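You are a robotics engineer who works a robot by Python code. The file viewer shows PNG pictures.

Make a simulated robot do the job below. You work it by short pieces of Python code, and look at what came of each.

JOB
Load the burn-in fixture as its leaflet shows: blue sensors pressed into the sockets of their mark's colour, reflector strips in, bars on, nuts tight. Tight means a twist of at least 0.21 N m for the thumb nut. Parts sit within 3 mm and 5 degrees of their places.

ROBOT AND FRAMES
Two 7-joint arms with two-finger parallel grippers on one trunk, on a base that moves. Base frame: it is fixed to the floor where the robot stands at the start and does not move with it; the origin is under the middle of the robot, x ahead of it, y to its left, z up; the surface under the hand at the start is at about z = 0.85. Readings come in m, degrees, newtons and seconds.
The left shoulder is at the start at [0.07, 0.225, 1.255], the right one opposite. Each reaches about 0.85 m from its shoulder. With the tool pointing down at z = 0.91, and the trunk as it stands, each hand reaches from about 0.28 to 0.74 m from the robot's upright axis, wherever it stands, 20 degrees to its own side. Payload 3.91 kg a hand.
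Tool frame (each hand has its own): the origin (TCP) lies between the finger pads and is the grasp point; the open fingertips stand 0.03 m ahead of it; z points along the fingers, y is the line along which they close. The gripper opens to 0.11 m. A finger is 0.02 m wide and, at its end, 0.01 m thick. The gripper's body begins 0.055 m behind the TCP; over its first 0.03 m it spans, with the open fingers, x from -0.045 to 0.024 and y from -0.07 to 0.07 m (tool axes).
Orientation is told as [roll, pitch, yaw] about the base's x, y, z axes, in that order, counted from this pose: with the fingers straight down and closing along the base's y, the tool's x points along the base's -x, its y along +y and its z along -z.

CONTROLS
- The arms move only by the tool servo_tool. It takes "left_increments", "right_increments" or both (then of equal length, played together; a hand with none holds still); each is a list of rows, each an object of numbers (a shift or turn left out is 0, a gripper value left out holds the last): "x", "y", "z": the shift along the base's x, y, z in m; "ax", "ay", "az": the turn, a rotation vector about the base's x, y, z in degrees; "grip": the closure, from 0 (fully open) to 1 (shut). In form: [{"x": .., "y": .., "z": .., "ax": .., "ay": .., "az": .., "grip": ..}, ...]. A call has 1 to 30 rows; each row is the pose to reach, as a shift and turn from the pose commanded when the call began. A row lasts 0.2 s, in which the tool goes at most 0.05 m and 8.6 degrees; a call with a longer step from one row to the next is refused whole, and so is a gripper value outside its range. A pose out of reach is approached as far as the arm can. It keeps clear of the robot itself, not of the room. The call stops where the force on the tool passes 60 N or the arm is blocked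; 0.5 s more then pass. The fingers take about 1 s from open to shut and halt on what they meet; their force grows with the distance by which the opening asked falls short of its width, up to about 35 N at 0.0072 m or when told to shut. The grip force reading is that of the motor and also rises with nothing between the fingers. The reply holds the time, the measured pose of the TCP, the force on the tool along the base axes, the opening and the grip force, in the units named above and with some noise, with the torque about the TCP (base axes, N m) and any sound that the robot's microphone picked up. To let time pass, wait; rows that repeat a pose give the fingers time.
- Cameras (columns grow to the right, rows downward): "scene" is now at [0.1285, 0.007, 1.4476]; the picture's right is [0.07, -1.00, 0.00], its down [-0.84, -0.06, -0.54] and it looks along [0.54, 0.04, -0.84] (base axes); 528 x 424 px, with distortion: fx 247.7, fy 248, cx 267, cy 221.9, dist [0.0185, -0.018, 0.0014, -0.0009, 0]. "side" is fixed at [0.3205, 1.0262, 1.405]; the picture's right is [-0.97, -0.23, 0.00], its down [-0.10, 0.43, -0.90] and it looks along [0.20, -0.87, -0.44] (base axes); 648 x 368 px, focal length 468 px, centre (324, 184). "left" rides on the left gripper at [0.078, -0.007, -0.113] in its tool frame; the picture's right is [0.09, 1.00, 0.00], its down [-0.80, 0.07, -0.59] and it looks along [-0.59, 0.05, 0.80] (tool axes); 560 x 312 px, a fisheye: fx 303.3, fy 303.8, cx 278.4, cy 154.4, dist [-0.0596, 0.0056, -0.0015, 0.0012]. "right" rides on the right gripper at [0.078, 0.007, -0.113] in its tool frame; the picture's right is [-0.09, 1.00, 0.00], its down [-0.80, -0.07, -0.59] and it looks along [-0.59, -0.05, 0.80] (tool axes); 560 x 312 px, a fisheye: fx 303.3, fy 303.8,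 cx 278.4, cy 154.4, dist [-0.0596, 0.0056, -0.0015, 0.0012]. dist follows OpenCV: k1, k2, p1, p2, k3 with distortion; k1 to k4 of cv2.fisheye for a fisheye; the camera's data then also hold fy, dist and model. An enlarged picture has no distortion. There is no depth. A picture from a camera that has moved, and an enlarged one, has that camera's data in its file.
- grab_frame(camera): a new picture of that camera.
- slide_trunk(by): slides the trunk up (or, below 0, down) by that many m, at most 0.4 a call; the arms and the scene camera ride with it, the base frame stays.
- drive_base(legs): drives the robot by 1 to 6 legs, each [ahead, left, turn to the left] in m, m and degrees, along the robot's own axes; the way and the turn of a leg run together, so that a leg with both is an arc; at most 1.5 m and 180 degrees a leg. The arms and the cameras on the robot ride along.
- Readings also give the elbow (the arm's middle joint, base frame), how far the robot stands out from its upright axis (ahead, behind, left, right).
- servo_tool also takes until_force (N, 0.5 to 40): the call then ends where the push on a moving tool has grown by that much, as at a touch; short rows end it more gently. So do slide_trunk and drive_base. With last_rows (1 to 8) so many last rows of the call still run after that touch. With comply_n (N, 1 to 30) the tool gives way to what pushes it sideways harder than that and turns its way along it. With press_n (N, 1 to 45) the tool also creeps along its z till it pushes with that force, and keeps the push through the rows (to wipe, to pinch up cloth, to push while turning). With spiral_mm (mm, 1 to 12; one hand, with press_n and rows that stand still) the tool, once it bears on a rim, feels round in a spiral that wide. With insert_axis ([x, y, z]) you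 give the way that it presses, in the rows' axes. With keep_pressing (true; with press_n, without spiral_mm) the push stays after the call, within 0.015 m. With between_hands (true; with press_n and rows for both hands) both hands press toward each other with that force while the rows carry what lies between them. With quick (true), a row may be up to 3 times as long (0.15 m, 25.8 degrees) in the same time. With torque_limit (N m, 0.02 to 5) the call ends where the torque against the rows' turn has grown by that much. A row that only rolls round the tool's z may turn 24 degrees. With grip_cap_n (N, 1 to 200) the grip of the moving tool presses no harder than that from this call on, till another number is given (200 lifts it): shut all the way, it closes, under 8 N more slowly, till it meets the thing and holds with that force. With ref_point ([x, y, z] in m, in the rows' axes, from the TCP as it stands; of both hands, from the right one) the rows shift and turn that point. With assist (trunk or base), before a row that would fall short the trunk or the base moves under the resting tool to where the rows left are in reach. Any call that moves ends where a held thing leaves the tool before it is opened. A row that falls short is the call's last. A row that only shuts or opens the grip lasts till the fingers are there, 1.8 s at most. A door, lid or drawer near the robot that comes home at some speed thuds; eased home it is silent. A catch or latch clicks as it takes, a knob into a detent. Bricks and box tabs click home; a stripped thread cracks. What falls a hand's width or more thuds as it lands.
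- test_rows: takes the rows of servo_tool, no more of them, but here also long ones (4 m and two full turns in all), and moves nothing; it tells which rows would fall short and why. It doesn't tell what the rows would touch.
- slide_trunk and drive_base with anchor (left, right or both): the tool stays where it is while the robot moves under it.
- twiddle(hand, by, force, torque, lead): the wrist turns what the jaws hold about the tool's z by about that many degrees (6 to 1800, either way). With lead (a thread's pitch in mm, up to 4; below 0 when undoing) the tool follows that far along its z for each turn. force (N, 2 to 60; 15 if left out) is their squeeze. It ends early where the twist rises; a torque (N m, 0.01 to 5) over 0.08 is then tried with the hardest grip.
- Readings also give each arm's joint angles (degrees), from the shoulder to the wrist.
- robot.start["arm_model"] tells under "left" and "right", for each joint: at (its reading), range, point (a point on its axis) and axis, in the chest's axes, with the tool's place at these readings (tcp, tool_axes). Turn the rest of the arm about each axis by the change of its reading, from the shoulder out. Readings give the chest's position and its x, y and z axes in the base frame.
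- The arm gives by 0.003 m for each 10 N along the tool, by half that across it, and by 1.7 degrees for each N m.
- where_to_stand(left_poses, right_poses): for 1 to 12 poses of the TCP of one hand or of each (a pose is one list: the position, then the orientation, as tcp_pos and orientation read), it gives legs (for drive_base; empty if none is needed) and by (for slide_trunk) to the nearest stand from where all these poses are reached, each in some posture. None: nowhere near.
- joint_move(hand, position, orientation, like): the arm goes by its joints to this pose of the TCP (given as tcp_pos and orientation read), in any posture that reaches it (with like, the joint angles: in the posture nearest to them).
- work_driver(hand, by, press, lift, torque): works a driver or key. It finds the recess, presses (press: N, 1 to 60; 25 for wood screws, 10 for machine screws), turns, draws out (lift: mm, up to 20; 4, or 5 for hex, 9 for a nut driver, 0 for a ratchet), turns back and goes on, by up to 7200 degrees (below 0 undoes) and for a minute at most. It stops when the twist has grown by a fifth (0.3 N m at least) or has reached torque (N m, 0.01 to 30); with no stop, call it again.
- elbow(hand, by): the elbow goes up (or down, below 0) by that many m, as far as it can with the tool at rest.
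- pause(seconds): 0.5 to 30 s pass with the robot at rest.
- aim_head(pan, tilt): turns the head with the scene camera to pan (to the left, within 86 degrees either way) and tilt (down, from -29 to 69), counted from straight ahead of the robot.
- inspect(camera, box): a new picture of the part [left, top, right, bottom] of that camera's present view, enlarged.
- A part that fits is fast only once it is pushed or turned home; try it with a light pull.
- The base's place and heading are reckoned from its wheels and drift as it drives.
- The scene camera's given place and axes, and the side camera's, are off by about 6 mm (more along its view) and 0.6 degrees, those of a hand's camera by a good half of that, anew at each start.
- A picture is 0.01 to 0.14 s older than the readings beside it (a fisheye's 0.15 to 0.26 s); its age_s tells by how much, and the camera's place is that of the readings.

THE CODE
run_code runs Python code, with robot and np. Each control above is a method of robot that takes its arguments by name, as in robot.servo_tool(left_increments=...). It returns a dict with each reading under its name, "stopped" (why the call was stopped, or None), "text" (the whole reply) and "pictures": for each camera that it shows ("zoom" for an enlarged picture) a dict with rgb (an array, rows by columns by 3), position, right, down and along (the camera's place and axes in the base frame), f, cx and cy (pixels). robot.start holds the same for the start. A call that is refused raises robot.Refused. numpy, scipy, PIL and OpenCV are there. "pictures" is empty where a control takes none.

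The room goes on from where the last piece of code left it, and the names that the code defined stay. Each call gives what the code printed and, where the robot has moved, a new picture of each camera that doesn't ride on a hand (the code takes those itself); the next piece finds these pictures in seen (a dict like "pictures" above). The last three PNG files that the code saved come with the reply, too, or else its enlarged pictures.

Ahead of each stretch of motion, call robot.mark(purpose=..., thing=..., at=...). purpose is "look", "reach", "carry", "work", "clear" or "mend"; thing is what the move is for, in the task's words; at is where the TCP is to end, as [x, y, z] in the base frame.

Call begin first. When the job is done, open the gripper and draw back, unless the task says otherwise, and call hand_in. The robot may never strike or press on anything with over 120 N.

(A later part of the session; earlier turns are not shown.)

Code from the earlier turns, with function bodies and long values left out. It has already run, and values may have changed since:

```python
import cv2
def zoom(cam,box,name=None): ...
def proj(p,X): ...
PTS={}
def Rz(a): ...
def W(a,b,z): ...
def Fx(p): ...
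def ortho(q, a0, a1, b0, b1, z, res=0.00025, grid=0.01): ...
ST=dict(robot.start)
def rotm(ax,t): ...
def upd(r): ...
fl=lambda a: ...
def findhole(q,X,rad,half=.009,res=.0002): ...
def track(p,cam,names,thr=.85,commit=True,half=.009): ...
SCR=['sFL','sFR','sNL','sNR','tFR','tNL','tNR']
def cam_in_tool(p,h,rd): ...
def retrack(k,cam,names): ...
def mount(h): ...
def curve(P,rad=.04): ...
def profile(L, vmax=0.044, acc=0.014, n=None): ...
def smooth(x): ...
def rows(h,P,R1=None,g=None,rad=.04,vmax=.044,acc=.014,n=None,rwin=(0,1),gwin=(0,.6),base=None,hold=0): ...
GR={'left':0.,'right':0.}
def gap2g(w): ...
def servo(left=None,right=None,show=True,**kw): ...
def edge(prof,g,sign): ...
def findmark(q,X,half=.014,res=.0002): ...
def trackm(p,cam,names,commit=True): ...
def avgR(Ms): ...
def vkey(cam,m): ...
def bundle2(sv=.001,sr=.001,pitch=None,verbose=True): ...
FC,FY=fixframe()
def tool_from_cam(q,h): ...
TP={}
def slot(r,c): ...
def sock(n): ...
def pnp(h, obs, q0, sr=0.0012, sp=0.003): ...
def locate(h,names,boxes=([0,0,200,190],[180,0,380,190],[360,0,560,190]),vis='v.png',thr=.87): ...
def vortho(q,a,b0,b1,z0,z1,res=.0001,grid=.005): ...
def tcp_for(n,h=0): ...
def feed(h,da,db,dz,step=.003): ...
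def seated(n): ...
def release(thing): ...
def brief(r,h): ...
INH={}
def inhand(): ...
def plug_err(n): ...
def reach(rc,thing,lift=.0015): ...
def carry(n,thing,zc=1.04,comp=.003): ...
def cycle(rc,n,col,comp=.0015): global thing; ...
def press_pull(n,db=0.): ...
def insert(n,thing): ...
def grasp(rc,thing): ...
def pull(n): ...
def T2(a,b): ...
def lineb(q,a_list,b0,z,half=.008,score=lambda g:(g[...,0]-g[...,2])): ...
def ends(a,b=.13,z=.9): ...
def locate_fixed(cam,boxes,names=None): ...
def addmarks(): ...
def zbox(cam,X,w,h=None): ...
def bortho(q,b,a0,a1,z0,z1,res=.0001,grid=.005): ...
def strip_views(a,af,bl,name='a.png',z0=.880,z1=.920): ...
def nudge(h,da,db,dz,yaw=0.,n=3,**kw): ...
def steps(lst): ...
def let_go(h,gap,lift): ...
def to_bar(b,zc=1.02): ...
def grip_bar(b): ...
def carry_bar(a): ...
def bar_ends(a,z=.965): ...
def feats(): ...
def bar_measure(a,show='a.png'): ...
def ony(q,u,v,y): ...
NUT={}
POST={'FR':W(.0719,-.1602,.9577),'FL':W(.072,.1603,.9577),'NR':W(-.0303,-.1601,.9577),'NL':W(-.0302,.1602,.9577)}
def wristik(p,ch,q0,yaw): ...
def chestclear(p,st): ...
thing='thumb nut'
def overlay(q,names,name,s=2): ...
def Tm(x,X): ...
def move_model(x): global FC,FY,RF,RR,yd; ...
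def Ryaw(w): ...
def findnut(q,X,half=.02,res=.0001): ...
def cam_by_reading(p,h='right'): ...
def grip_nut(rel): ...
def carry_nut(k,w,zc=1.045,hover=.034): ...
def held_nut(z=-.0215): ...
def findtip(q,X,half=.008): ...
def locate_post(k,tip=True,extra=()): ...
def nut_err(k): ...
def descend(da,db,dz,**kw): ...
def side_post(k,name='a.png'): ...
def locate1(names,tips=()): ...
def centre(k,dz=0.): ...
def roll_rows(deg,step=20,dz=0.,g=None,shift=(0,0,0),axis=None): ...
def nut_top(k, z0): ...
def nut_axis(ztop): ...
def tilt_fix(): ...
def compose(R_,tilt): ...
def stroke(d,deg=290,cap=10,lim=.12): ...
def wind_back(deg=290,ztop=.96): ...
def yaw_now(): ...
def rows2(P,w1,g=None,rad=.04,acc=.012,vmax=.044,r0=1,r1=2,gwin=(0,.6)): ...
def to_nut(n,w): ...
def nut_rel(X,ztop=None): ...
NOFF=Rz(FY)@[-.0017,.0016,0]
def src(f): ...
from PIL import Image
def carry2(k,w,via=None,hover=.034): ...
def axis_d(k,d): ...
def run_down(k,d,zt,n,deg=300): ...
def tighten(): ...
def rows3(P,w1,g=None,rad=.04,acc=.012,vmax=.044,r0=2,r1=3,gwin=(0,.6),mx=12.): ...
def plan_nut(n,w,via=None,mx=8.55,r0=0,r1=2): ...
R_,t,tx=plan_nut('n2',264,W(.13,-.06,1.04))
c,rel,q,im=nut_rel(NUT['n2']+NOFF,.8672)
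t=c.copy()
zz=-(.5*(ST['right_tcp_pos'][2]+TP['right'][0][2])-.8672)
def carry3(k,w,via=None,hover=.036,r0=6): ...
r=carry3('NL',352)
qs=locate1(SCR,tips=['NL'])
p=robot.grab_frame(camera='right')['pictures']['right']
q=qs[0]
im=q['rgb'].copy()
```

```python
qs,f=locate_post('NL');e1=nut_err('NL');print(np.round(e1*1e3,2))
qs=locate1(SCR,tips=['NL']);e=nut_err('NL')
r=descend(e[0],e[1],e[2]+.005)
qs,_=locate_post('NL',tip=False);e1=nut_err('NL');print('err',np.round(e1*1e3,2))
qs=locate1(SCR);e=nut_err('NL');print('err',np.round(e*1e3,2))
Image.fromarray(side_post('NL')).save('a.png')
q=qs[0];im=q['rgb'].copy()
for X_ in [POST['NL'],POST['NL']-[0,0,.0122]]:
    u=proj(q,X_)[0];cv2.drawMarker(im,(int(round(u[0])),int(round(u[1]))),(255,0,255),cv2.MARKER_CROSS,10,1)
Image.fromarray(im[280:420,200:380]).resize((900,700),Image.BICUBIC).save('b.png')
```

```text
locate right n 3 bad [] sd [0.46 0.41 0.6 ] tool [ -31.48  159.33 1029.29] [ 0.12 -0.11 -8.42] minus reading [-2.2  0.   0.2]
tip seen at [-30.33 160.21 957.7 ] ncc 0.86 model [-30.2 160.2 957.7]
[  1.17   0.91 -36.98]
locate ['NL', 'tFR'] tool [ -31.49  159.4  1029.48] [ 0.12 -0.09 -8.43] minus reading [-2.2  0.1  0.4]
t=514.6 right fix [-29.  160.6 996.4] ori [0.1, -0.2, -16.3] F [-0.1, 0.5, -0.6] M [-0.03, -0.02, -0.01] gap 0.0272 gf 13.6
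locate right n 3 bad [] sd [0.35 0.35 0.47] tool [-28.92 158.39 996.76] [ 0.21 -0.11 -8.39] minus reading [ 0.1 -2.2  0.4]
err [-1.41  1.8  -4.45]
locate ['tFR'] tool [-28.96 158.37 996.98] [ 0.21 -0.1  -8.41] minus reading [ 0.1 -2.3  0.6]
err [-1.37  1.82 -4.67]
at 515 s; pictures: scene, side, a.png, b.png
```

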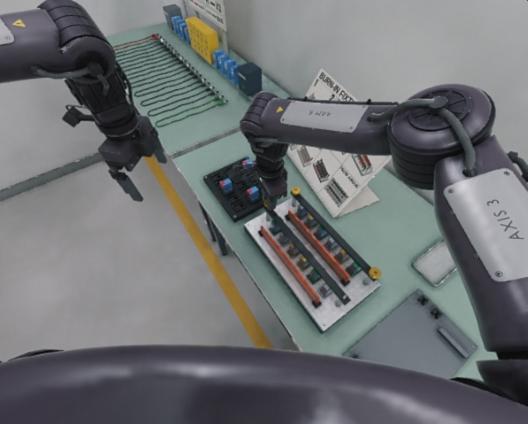

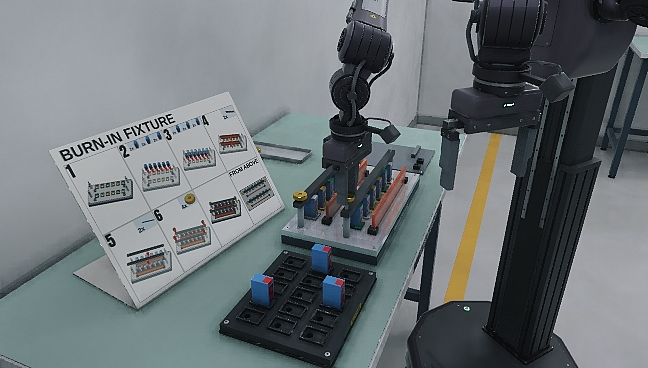

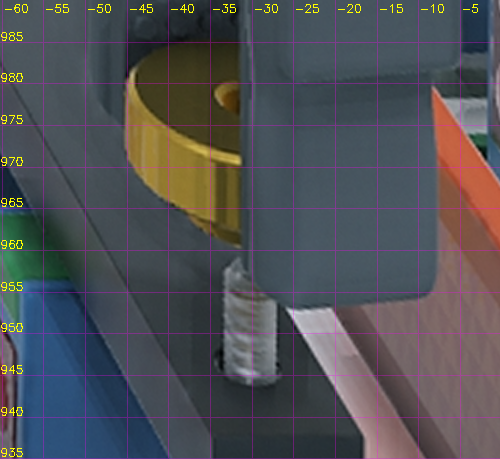

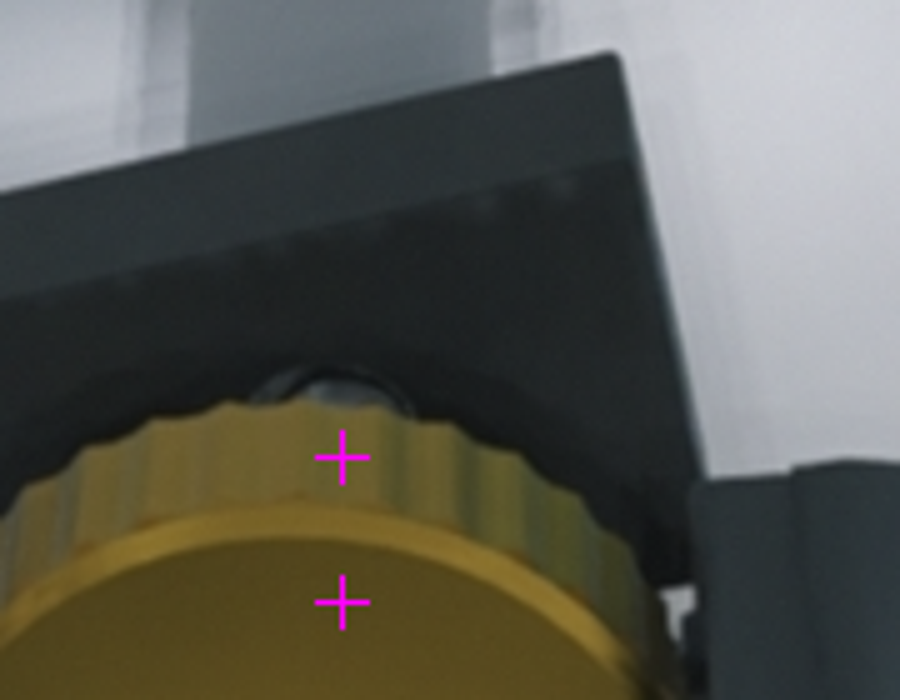

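```python
da,db=-1.1,1.75
r=servo(right=steps([(da,db,-.8),(da,db,-1.8)]+[(da,db,-z) for z in np.arange(3.2,15.5,1.4)]),until_force=4)
print(r['stopped'])
qs,_=locate_post('NL',tip=False);e=nut_err('NL');print('err',np.round(e*1e3,2))
Image.fromarray(side_post('NL')).save('a.png');Image.fromarray(qs[0]['rgb']).save('b.png')
```

```text
t=516.6 right fix [-29.6 161.8 988.8] ori [0.1, -0.2, -16.2] F [0.1, -1.2, -0.8] M [-0.02, -0.02, 0.01] gap 0.0266 gf 12.8
    ["stopped in row 8 (right hand): the force on the tool changed by as much as was asked; the commanded pose now lies on the row's line, as far along as the tool got"]
stopped in row 8 (right hand): the force on the tool changed by as much as was asked; the commanded pose now lies on the row's line, as far along as the tool got
locate right n 3 bad [] sd [0.38 0.36 0.49] tool [-30.99 160.67 989.  ] [ 0.12 -0.11 -8.38] minus reading [-1.4 -1.1  0.2]
err [ 0.67 -0.42  3.31]
at 517 s; pictures: scene, side, a.png, b.png
```

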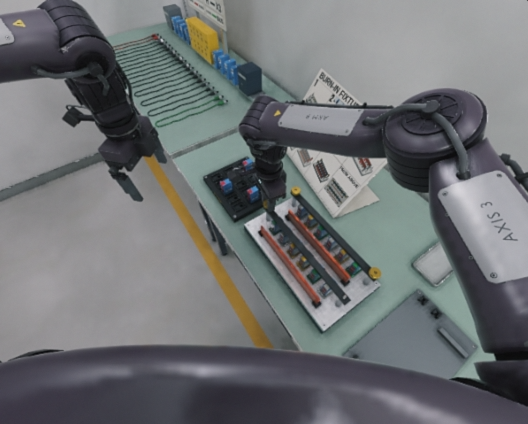

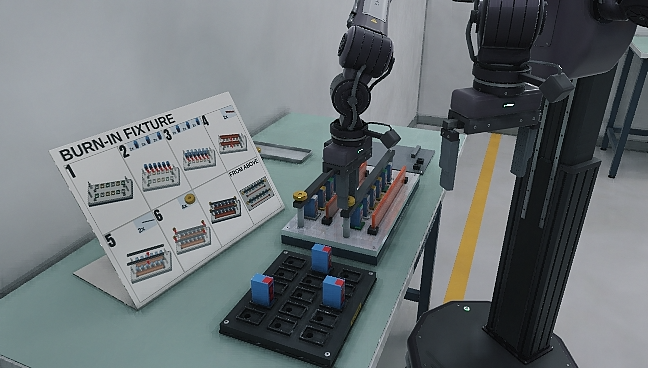

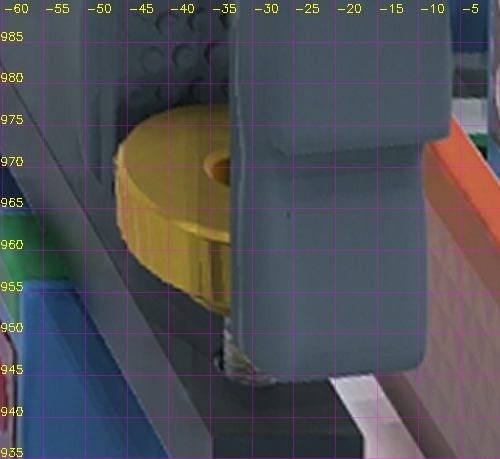

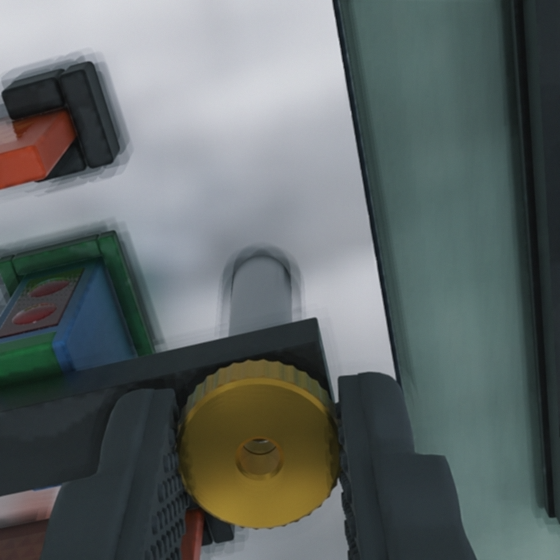

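```python
da,db=1.1,-.4
r=servo(right=steps([(da,db,0.),(da,db,-.6)]+[(da,db,-z) for z in np.arange(1.6,7.,1.0)]),until_force=4)
print(r['stopped'])
qs,_=locate_post('NL',tip=False);e=nut_err('NL');print('err',np.round(e*1e3,2))
Image.fromarray(side_post('NL')).save('a.png');Image.fromarray(qs[0]['rgb']).save('b.png')
```

```text
t=519.0 right fix [-31.1 160.8 983.3] ori [0.1, -0.2, -16.3] F [0.3, -1.2, -1.4] M [-0.07, 0.01, 0.0] gap 0.0266 gf 13.2
    ["stopped in row 8 (right hand): the force on the tool changed by as much as was asked; the commanded pose now lies on the row's line, as far along as the tool got"]
stopped in row 8 (right hand): the force on the tool changed by as much as was asked; the commanded pose now lies on the row's line, as far along as the tool got
locate right n 3 bad [] sd [0.37 0.35 0.48] tool [-30.14 160.2  982.97] [ 0.11 -0.19 -8.42] minus reading [ 0.9 -0.6 -0.3]
err [-0.23  0.06  9.34]
at 519 s; pictures: scene, side, a.png, b.png
```

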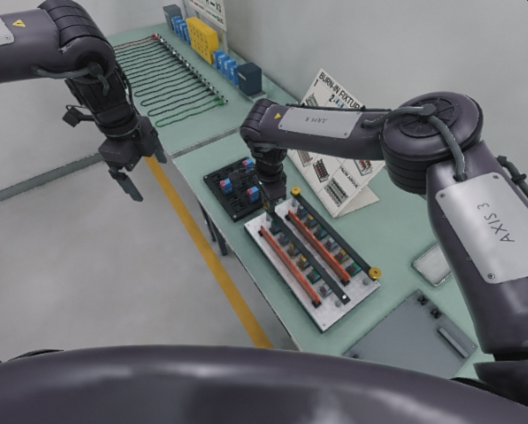

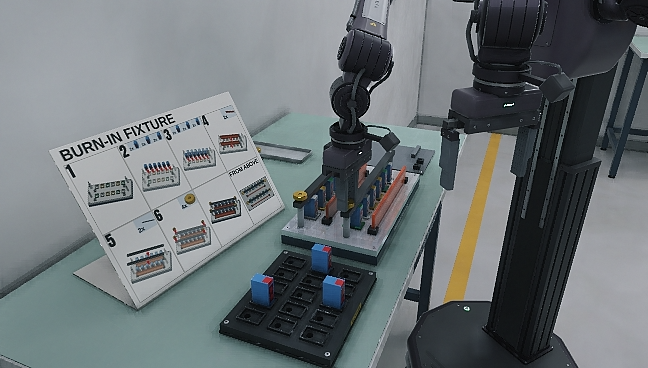

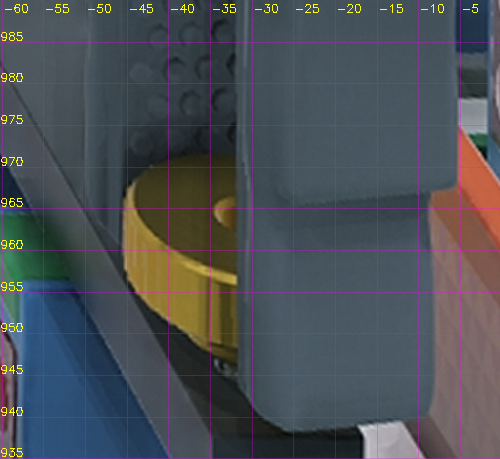

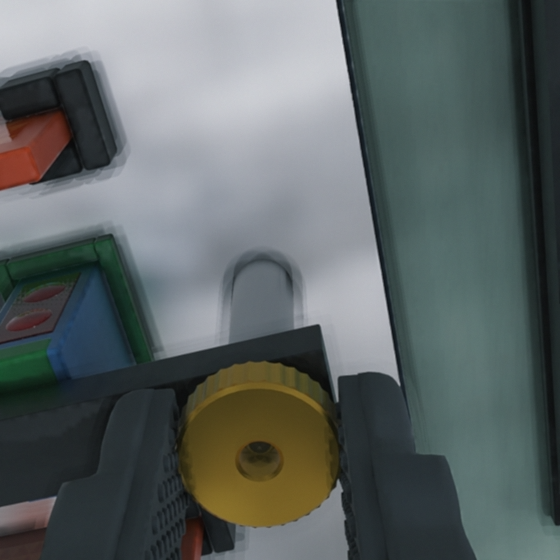

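```python
print(ST["right joints allow a turn about the tool's z of"],ST['right_joint angles'])
F=np.array(ST['right_force']);sh_=np.r_[F[:2]*.0001,0]
R_=roll_rows(-300,dz=-300/360*.001,g=1.0,shift=sh_)
tx=robot.test_rows(right_increments=R_)['text'];print(tx);assert tx=='every row is in reach'
robot.mark(purpose='work',thing=thing,at=fl(POST['NL']+[0,0,.022]))
r=servo(right=R_,grip_cap_n=10,torque_limit=.12);print(r['right_joint angles'],r['stopped'])
Image.fromarray(side_post('NL')).save('a.png')
if r['stopped'] is None:
    d=wind_back(300,.9631)
    Image.fromarray(side_post('NL')).save('b.png')
    print('axis error',np.round((Fx(POST['NL'])-Fx(TP['right'][0]))[:2]*1e3,2),ST['right_joint angles'])
```

```text
[330.0, -50.0] [93.2, -4.6, -120.1, 55.6, -65.8, 18.9, -145.9]
every row is in reach
t=522.8 right fix [-29.8 160.8 980.3] ori [0.2, 0.2, 43.8] F [-2.5, -2.0, 1.1] M [0.02, 0.04, 0.02] gap 0.0266 gf 10.9
[87.2, -3.3, -108.3, 50.5, -73.9, 9.2, 146.2] None
locate ['tFR'] tool [-29.92 160.17 983.29] [ 0.16 -0.19 -8.12] minus reading [-0.6 -1.2 -0.3]
nut from tool (a,b) [ 0.19 -1.32] dia 27.11
axis error [-0.28  0.03] [97.2, -6.4, -127.8, 58.2, -59.2, 25.0, -140.4]
at 527 s; pictures: scene, side, a.png, b.png
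```

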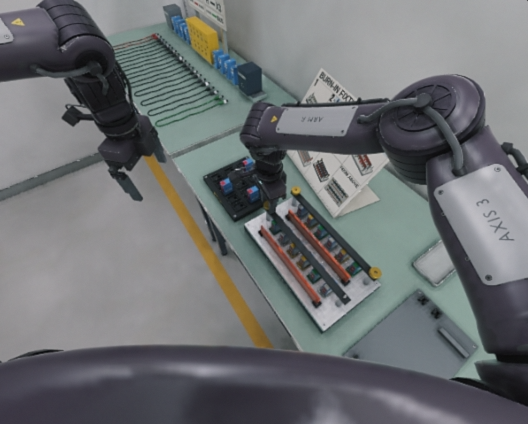

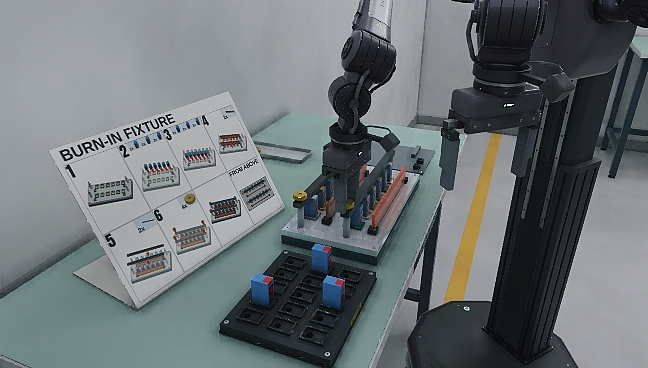

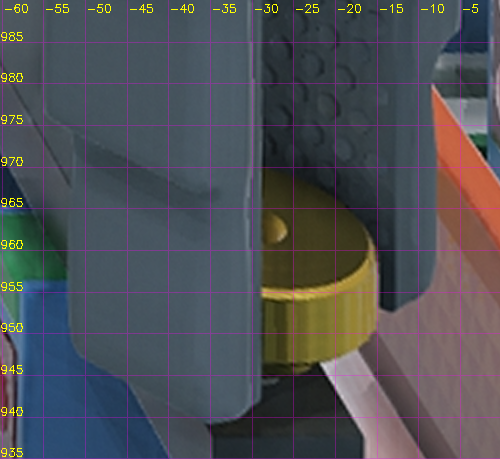

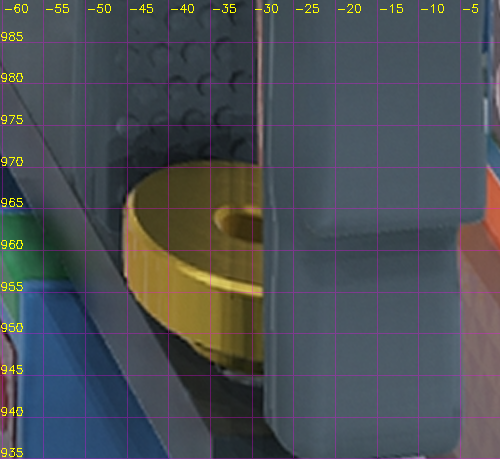

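```python
r,d,zt=run_down('NL',d,.9631,3)
print(zt,r['stopped'])
if r['stopped'] is None:
    d=wind_back(315,zt);print(ST['right_joint angles'])
    r,d,zt=run_down('NL',d,zt,1,deg=315)
    print(zt,r['stopped'],ST["right joints allow a turn about the tool's z of"])
Image.fromarray(side_post('NL')).save('a.png')
```

```text
t=532.2 right fix [-28.4 161.1 981.3] ori [0.2, 0.0, 44.1] F [-2.0, 0.6, 2.3] M [0.04, 0.02, 0.05] gap 0.0265 gf 7.1
[87.0, -2.7, -107.6, 51.1, -73.9, 8.5, 145.8]
locate ['tFR'] tool [-29.61 159.86 981.07] [ 0.09 -0.16 -8.19] minus reading [-0.2 -0.7  0.5]
nut from tool (a,b) [-0.02  0.12] dia 27.79
t=541.7 right fix [-28.4 160.6 980.7] ori [0.2, 0.1, 44.0] F [-0.9, -0.4, 1.9] M [-0.02, -0.01, 0.02] gap 0.0268 gf 6.4
[86.9, -3.1, -108.0, 50.6, -73.8, 8.8, 145.8]
no features
locate [] tool [-29.17 160.46 980.8 ] [ 0.02  0.04 -7.87] minus reading [0.  0.  0.7]
nut from tool (a,b) [-0.69 -0.14] dia 27.67
t=551.3 right fix [-28.4 160.6 980.3] ori [-0.2, 0.0, 43.8] F [1.4, -1.4, -0.2] M [-0.01, 0.02, -0.02] gap 0.0268 gf 9.9
[86.3, -3.1, -106.9, 50.4, -74.5, 7.5, 145.7]
0.9605999999999999 None
locate ['tNR'] tool [-29.37 160.82 979.88] [ 0.14 -0.11  6.89] minus reading [-1.1  0.2 -0.4]
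nut from tool (a,b) [-0.26 -0.32] dia 27.73
[99.4, -7.6, -132.9, 60.2, -53.8, 28.3, -150.9]
t=561.6 right fix [-30.5 159.2 978.9] ori [-0.1, 0.0, 62.2] F [-0.5, -2.5, 1.0] M [-0.04, 0.0, 0.02] gap 0.0271 gf 7.5
    ['stopped in row 19 (right hand): the torque grew by the amount asked; the commanded pose is now the measured one']
[87.0, -3.2, -109.1, 51.4, -73.0, 9.0, 128.7]
0.9605999999999999 stopped in row 19 (right hand): the torque grew by the amount asked; the commanded pose is now the measured one [50.0, -330.0]
at 562 s; pictures: scene, side, a.png
```

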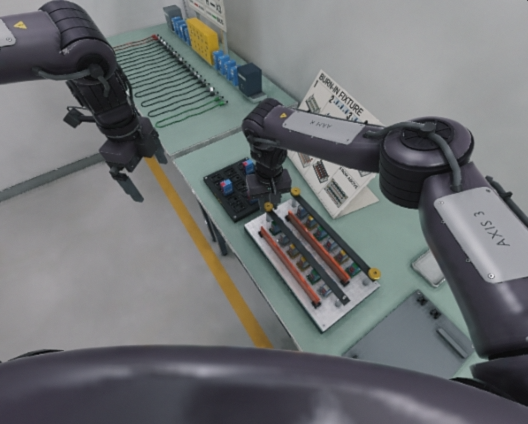

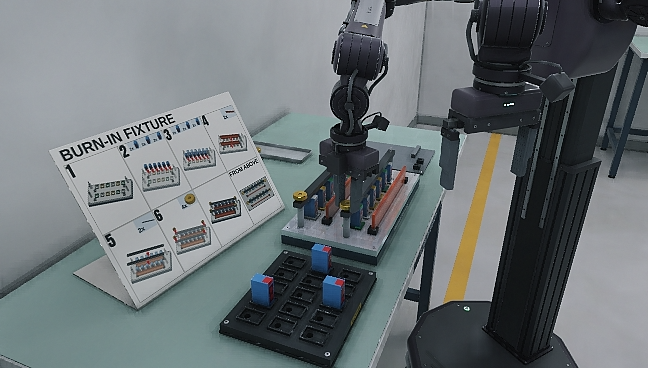

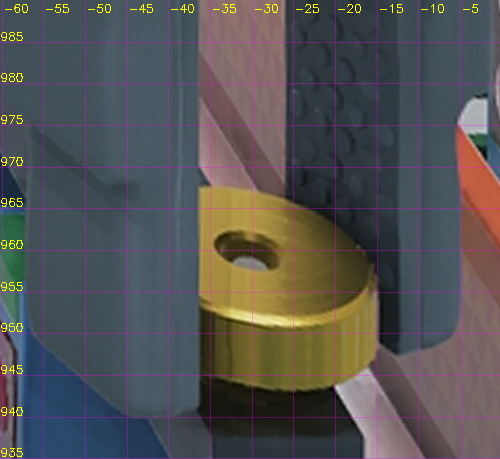

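```python
r=tighten()
Image.fromarray(side_post('NL')).save('a.png')
print(yaw_now())
GR['right']=gap2g(ST['right_finger_gap'])
R_,t,tx=plan_nut('n3',270,W(.14,-.09,1.04))
```

```text
t=562.3 right fix [-30.5 159.2 978.9] ori [0.0, 0.0, 62.3] F [0.2, -0.5, 0.1] M [0.0, 0.04, -0.01] gap 0.0265 gf 32.6
t=587.4 right fix [-30.4 160.3 980.7] ori [-0.8, 0.0, 78.6] F [0.0, -0.4, 0.0] M [-0.01, 0.01, -0.01] gap 0.0413 gf 0.1
    ['fingers rolled: 33.0', 'strokes: 4', 'stopped: the twist at the wrist rose to the torque asked for']
[86.3, -3.1, -107.1, 50.9, -74.4, 6.8, 111.5]
locate ['sNL', 'tNR'] tool [-30.96 159.76 980.89] [-0.69  0.11 86.3 ] minus reading [-0.6 -0.5  0.2]
86.29828284320276
26 every row is in reach
at 587 s; pictures: scene, side, a.png
```

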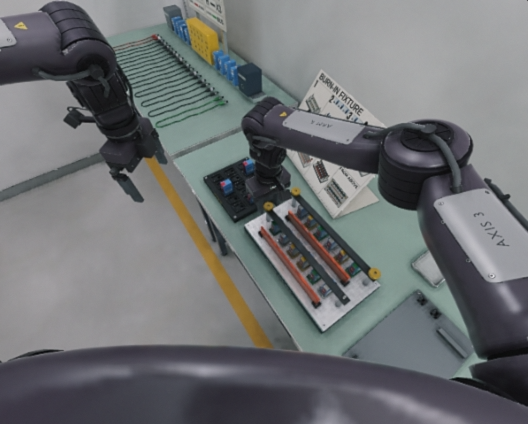

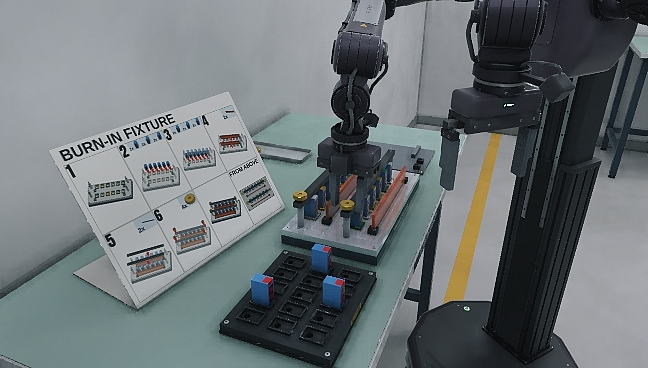

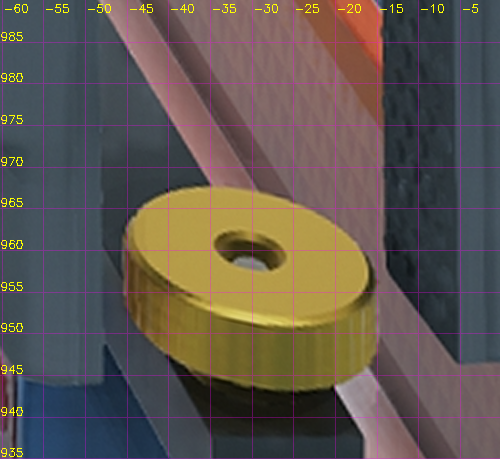

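```python
assert tx=='every row is in reach'
robot.mark(purpose='reach',thing=thing,at=fl(t))
r=servo(right=R_)
print(r['right_joint angles'],r['stopped'])
c,rel,q,im=nut_rel(NUT['n3']+NOFF,.8672)
Image.fromarray(im).resize((600,600)).save('a.png')
p=robot.grab_frame(camera='right')['pictures']['right'];Image.fromarray(p['rgb']).resize((1120,624)).save('b.png')
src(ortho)
q=cam_by_reading(zoom('right',[170,0,390,200]))
Image.fromarray(q['rgb']).save('c.png')
```

```text
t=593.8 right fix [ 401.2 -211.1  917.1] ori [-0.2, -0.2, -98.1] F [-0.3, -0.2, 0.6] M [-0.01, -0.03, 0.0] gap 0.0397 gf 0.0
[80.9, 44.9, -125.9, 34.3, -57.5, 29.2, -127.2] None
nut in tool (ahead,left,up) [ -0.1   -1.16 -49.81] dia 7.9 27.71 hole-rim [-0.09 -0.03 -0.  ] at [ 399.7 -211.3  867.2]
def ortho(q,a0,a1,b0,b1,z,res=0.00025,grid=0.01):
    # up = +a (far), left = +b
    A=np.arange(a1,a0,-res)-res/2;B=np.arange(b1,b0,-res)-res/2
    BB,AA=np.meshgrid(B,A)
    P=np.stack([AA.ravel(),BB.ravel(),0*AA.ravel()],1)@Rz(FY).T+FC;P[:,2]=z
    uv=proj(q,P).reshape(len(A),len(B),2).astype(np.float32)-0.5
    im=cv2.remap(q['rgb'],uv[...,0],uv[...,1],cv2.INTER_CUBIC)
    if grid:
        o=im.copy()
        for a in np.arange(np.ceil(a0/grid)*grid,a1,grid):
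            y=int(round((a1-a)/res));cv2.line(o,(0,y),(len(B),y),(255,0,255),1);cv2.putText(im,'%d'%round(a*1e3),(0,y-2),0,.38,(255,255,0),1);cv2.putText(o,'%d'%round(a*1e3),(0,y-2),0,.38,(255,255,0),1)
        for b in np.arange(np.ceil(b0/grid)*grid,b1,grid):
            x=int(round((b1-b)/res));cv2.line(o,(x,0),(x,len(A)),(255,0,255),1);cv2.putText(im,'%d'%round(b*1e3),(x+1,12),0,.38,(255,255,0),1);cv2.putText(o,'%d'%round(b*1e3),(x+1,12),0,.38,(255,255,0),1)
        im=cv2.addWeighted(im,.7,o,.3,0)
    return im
at 594 s; pictures: scene, side, a.png, b.png, c.png
```

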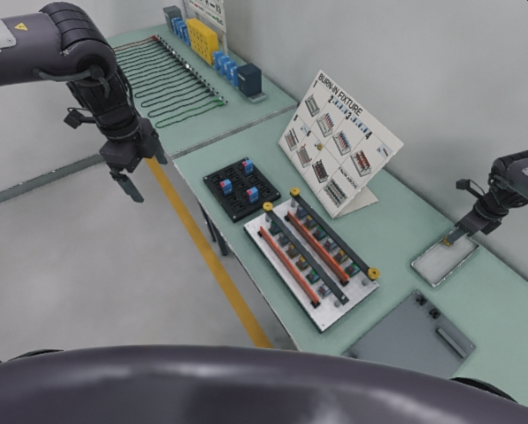

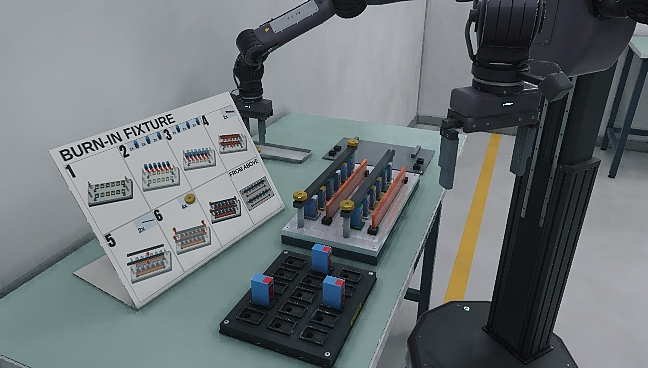

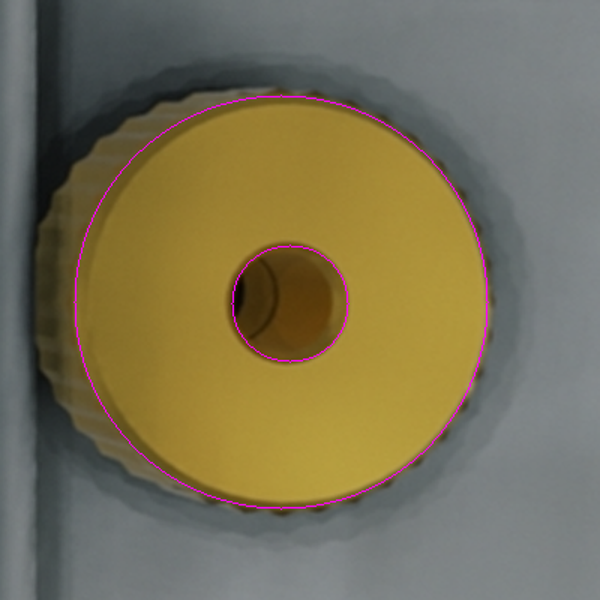

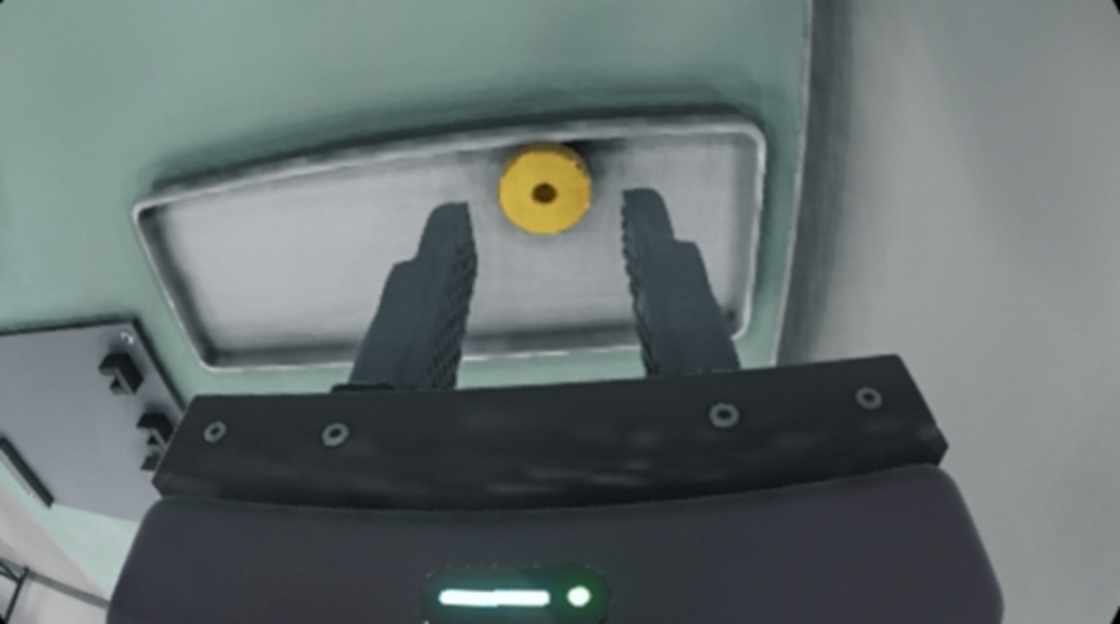

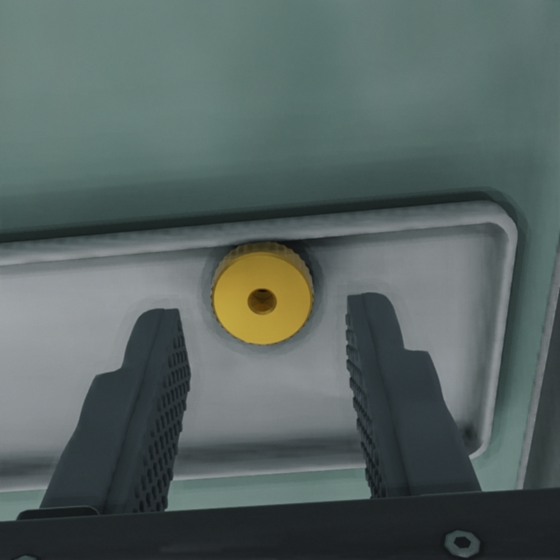

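```python
t=c.copy();t[2]=.8885
r=servo(right=rows('right',[t+[0,0,.014],t],Ryaw(270),base=TP['right'],rad=.01,acc=.007))
c2,rel,q,im=nut_rel(c,.8672)
print(np.round(Fx(TP['right'][0])*1e3,1))
Image.fromarray(zoom('right',[170,0,390,200])['rgb']).save('c.png')
```

```text
t=595.3 right fix [ 399.3 -212.5  886.1] ori [-0.2, -0.4, -97.5] F [-0.9, 1.0, -0.1] M [-0.01, -0.02, 0.0] gap 0.0397 gf 0.0
nut in tool (ahead,left,up) [ -0.2    0.21 -18.82] dia 7.81 27.53 hole-rim [-0.27 -0.18 -0.  ] at [ 399.6 -211.7  867.2]
[ 399.4 -211.8  886. ]
at 595 s; pictures: scene, side, c.png
```

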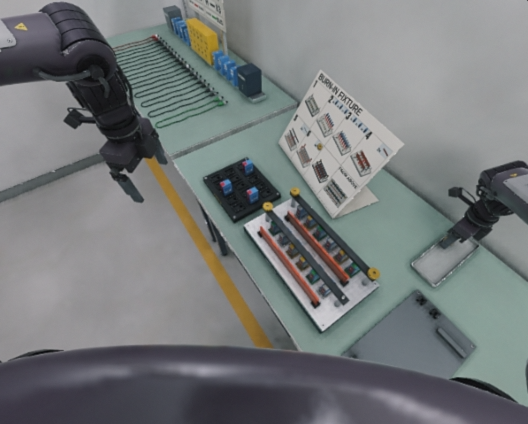

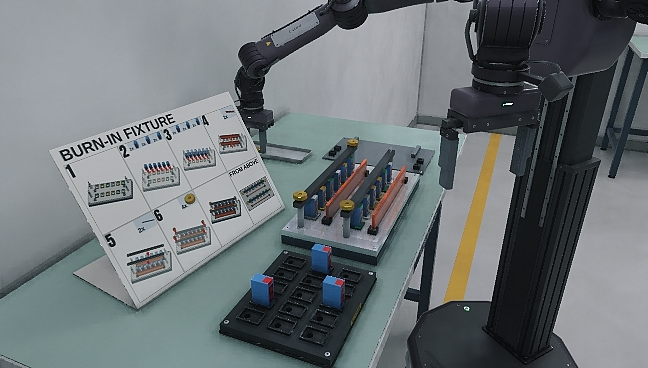

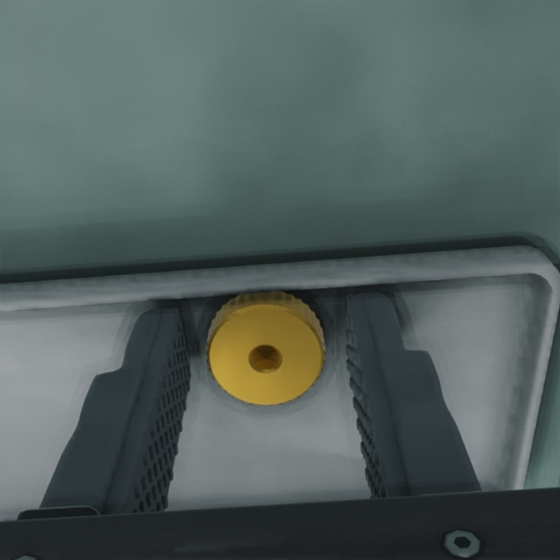

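```python
r=servo(right=[dict(grip=1.0)],grip_cap_n=15)
zz=-(.5*(ST['right_tcp_pos'][2]+TP['right'][0][2])-.8672)
im=held_nut(zz);print(zz)
Image.fromarray(im).resize((600,600)).save('c.png')
assert .026<ST['right_finger_gap']<.029
r=carry3('NR',350)
qs=locate1(list(SCR)+['rNL','rFL'],tips=['NR']);print('err',np.round(nut_err('NR')*1e3,2))
p=robot.grab_frame(camera='right')['pictures']['right'];Image.fromarray(p['rgb']).resize((1120,624)).save('b.png')
def show_stud(q,k,name):
    im=q['rgb'].copy()
    for X_ in [POST[k],POST[k]-[0,0,.0122]]:
        u=proj(q,X_)[0];cv2.drawMarker(im,(int(round(u[0])),int(round(u[1]))),(255,0,255),cv2.MARKER_CROSS,10,1)
    Image.fromarray(im[280:420,200:380]).resize((900,700),Image.BICUBIC).save(name)
show_stud(qs[0],'NR','a.png')
```

```text
t=596.4 right fix [ 398.9 -212.4  886.4] ori [0.0, -0.2, -97.4] F [0.3, -0.1, -0.2] M [0.04, -0.02, 0.0] gap 0.0274 gf 11.9
held nut top [  0.48  -0.01 -19.01] by rim [ -0.17   0.12 -19.01] dia 7.88 27.63
-0.019012421970822424
20 every row is in reach
t=601.5 right fix [ -31.4 -160.  1028.7] ori [0.2, 0.1, -17.8] F [0.7, -0.2, 0.4] M [0.01, -0.02, -0.01] gap 0.0272 gf 13.6
[103.3, 52.3, -118.0, 136.9, -71.8, -7.3, -126.2]
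locate ['rNL'] tool [ -31.26 -160.94 1029.37] [  0.33   0.26 -10.1 ] minus reading [ 0.2 -1.   0.7]
err [  0.6    0.71 -38.16]
at 601 s; pictures: scene, side, c.png, b.png, a.png
```

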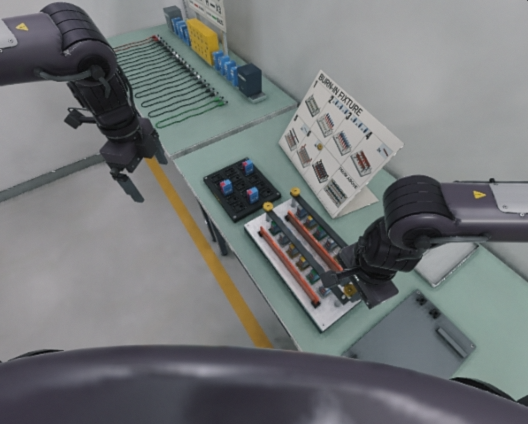

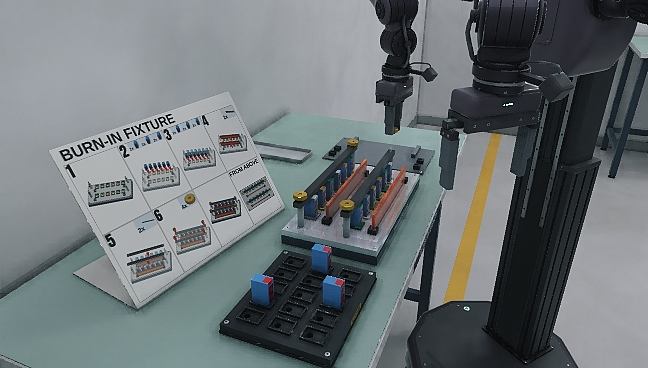

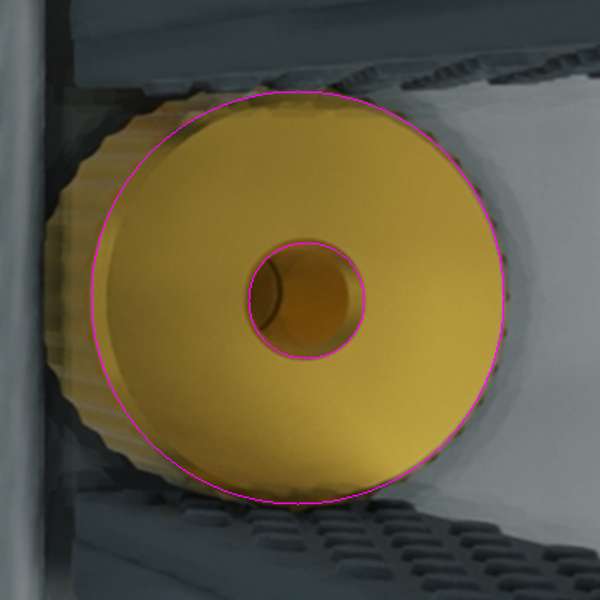

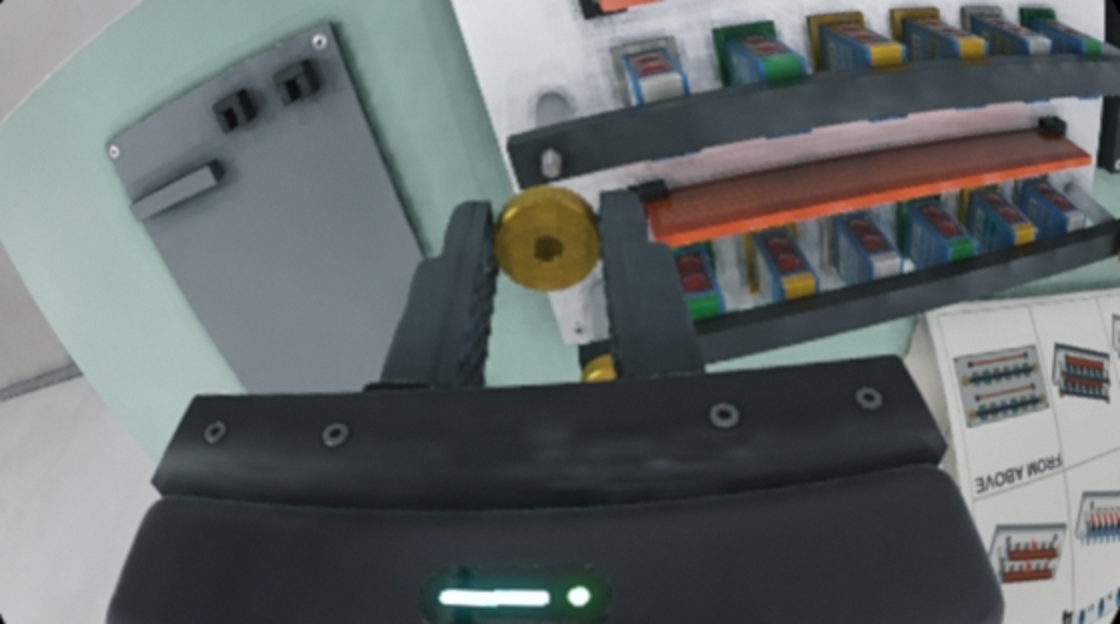

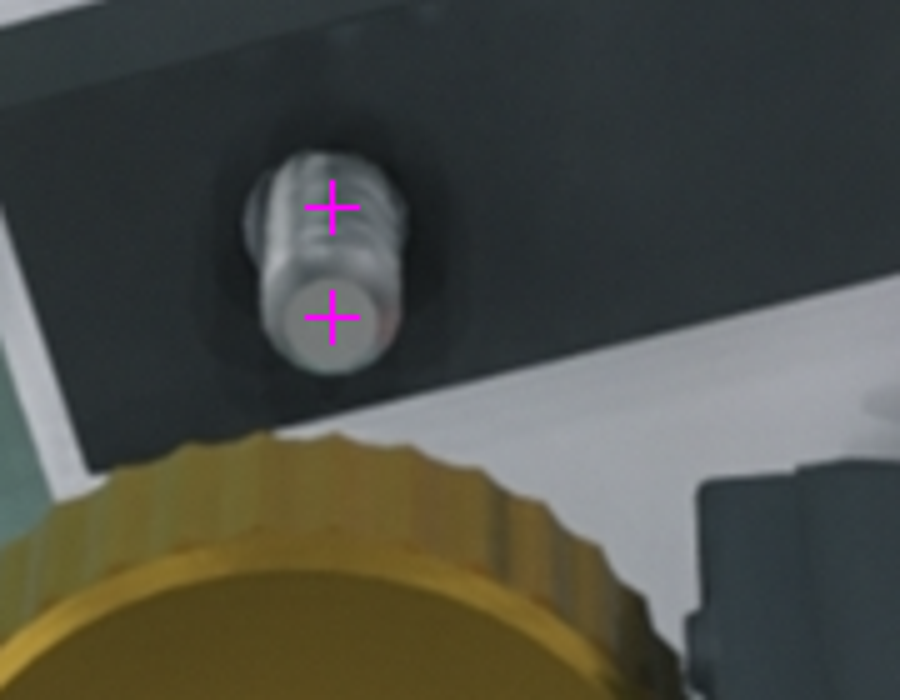

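```python
q=qs[0];f=findtip(q,POST['NR'],.005);print(np.round(Fx(f[0])*1e3,2),f[1])
off=POST['NR']-f[0];off[2]=0;print('offset',np.round(Rz(-FY)@off*1e3,2))
assert np.linalg.norm(off)<.001
PTS['rNL']=PTS['rNL']+off
qs=locate1(list(SCR)+['rNL'],tips=['NR']);e=nut_err('NR');print('err',np.round(e*1e3,2))
f=findtip(qs[0],POST['NR'],.005);print(np.round(Fx(f[0])*1e3,2),f[1])
r=descend(e[0],e[1],e[2]+.005)
qs=locate1(list(SCR)+['rNL']);e=nut_err('NR');print('err',np.round(e*1e3,2))
Image.fromarray(side_post('NR')).save('a.png');show_stud(qs[0],'NR','b.png')
q=zbox('scene',POST['NR']+[0,0,.005],40);Image.fromarray(q['rgb']).save('c.png')
```

```text
[ -29.67 -160.14  957.7 ] 0.7303966283798218
offset [-0.63  0.04  0.  ]
locate ['rNL'] tool [ -31.85 -160.97 1029.24] [  0.33   0.27 -10.1 ] minus reading [-0.4 -1.   0.5]
err [  1.2    0.74 -38.02]
[ -30.33 -160.16  957.7 ] 0.727855384349823
t=603.0 right fix [ -28.3 -159.3  995.4] ori [0.2, 0.1, -17.8] F [-0.8, -0.3, 0.4] M [0.04, -0.01, -0.01] gap 0.0272 gf 14.1
locate ['rNL'] tool [ -31.32 -160.49  995.46] [  0.26   0.2  -10.14] minus reading [-3.  -1.2  0.1]
err [ 0.63  0.32 -4.24]
at 603 s; pictures: scene, side, a.png, b.png, c.png
```

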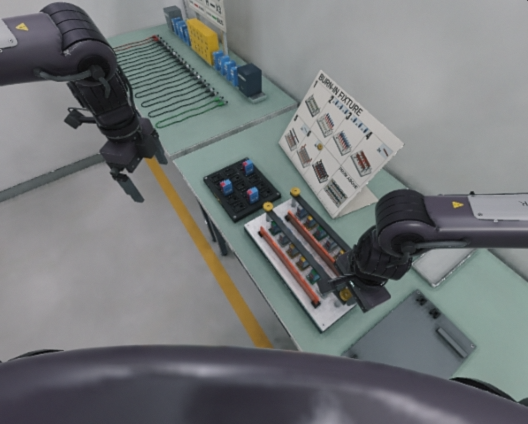

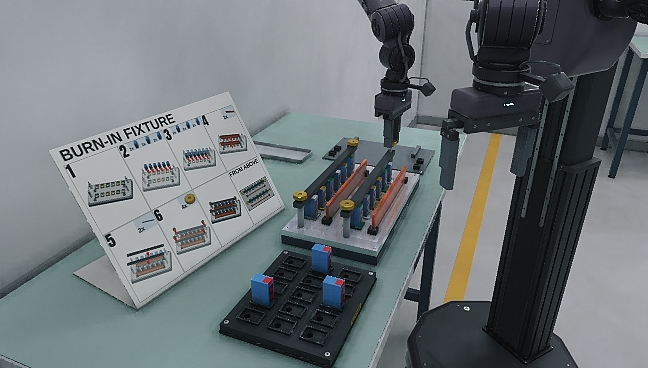

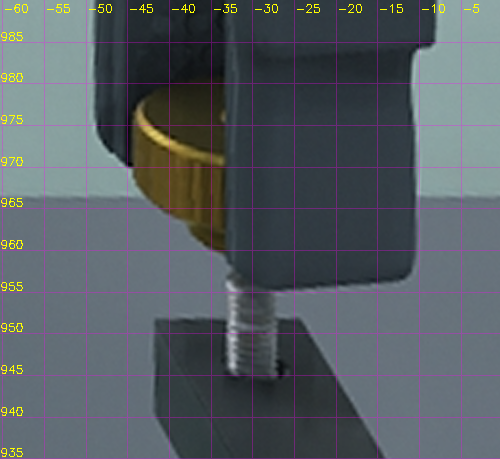

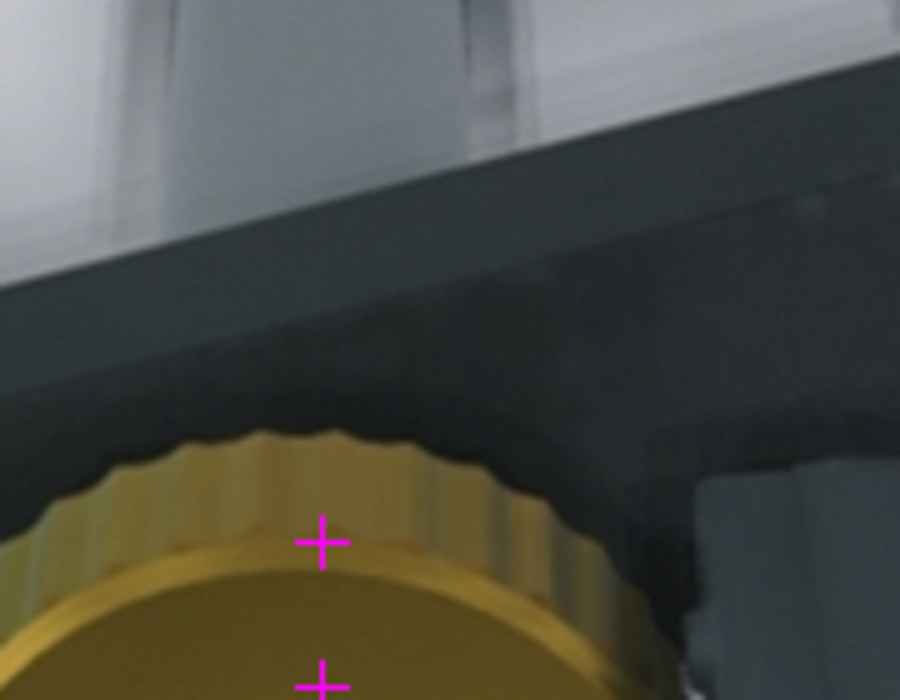

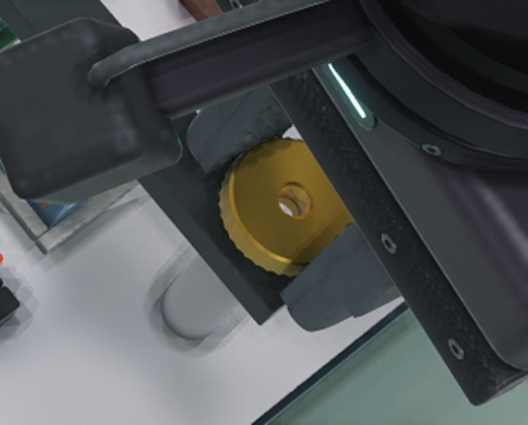

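```python
da,db=.2,.3
r=servo(right=steps([(da,db,-.8),(da,db,-1.9)]+[(da,db,-z) for z in np.arange(3.2,14.5,1.35)]),until_force=4)
print(r['stopped'])
qs=locate1(list(SCR)+['rNL']);e=nut_err('NR');print('err',np.round(e*1e3,2))
Image.fromarray(side_post('NR')).save('a.png');Image.fromarray(qs[0]['rgb']).save('b.png')
```

```text
t=605.7 right fix [ -29.7 -158.5  983.6] ori [0.1, 0.2, -17.8] F [-1.0, -2.3, -1.1] M [0.0, 0.0, 0.01] gap 0.0271 gf 13.5
    ["stopped in row 11 (right hand): the force on the tool changed by as much as was asked; the commanded pose now lies on the row's line, as far along as the tool got"]
stopped in row 11 (right hand): the force on the tool changed by as much as was asked; the commanded pose now lies on the row's line, as far along as the tool got
locate ['sNR', 'rNL'] tool [ -30.67 -160.11  984.08] [  0.04   0.31 -10.13] minus reading [-1.  -1.6  0.5]
err [0.07 0.05 7.13]
at 606 s; pictures: scene, side, a.png, b.png
```

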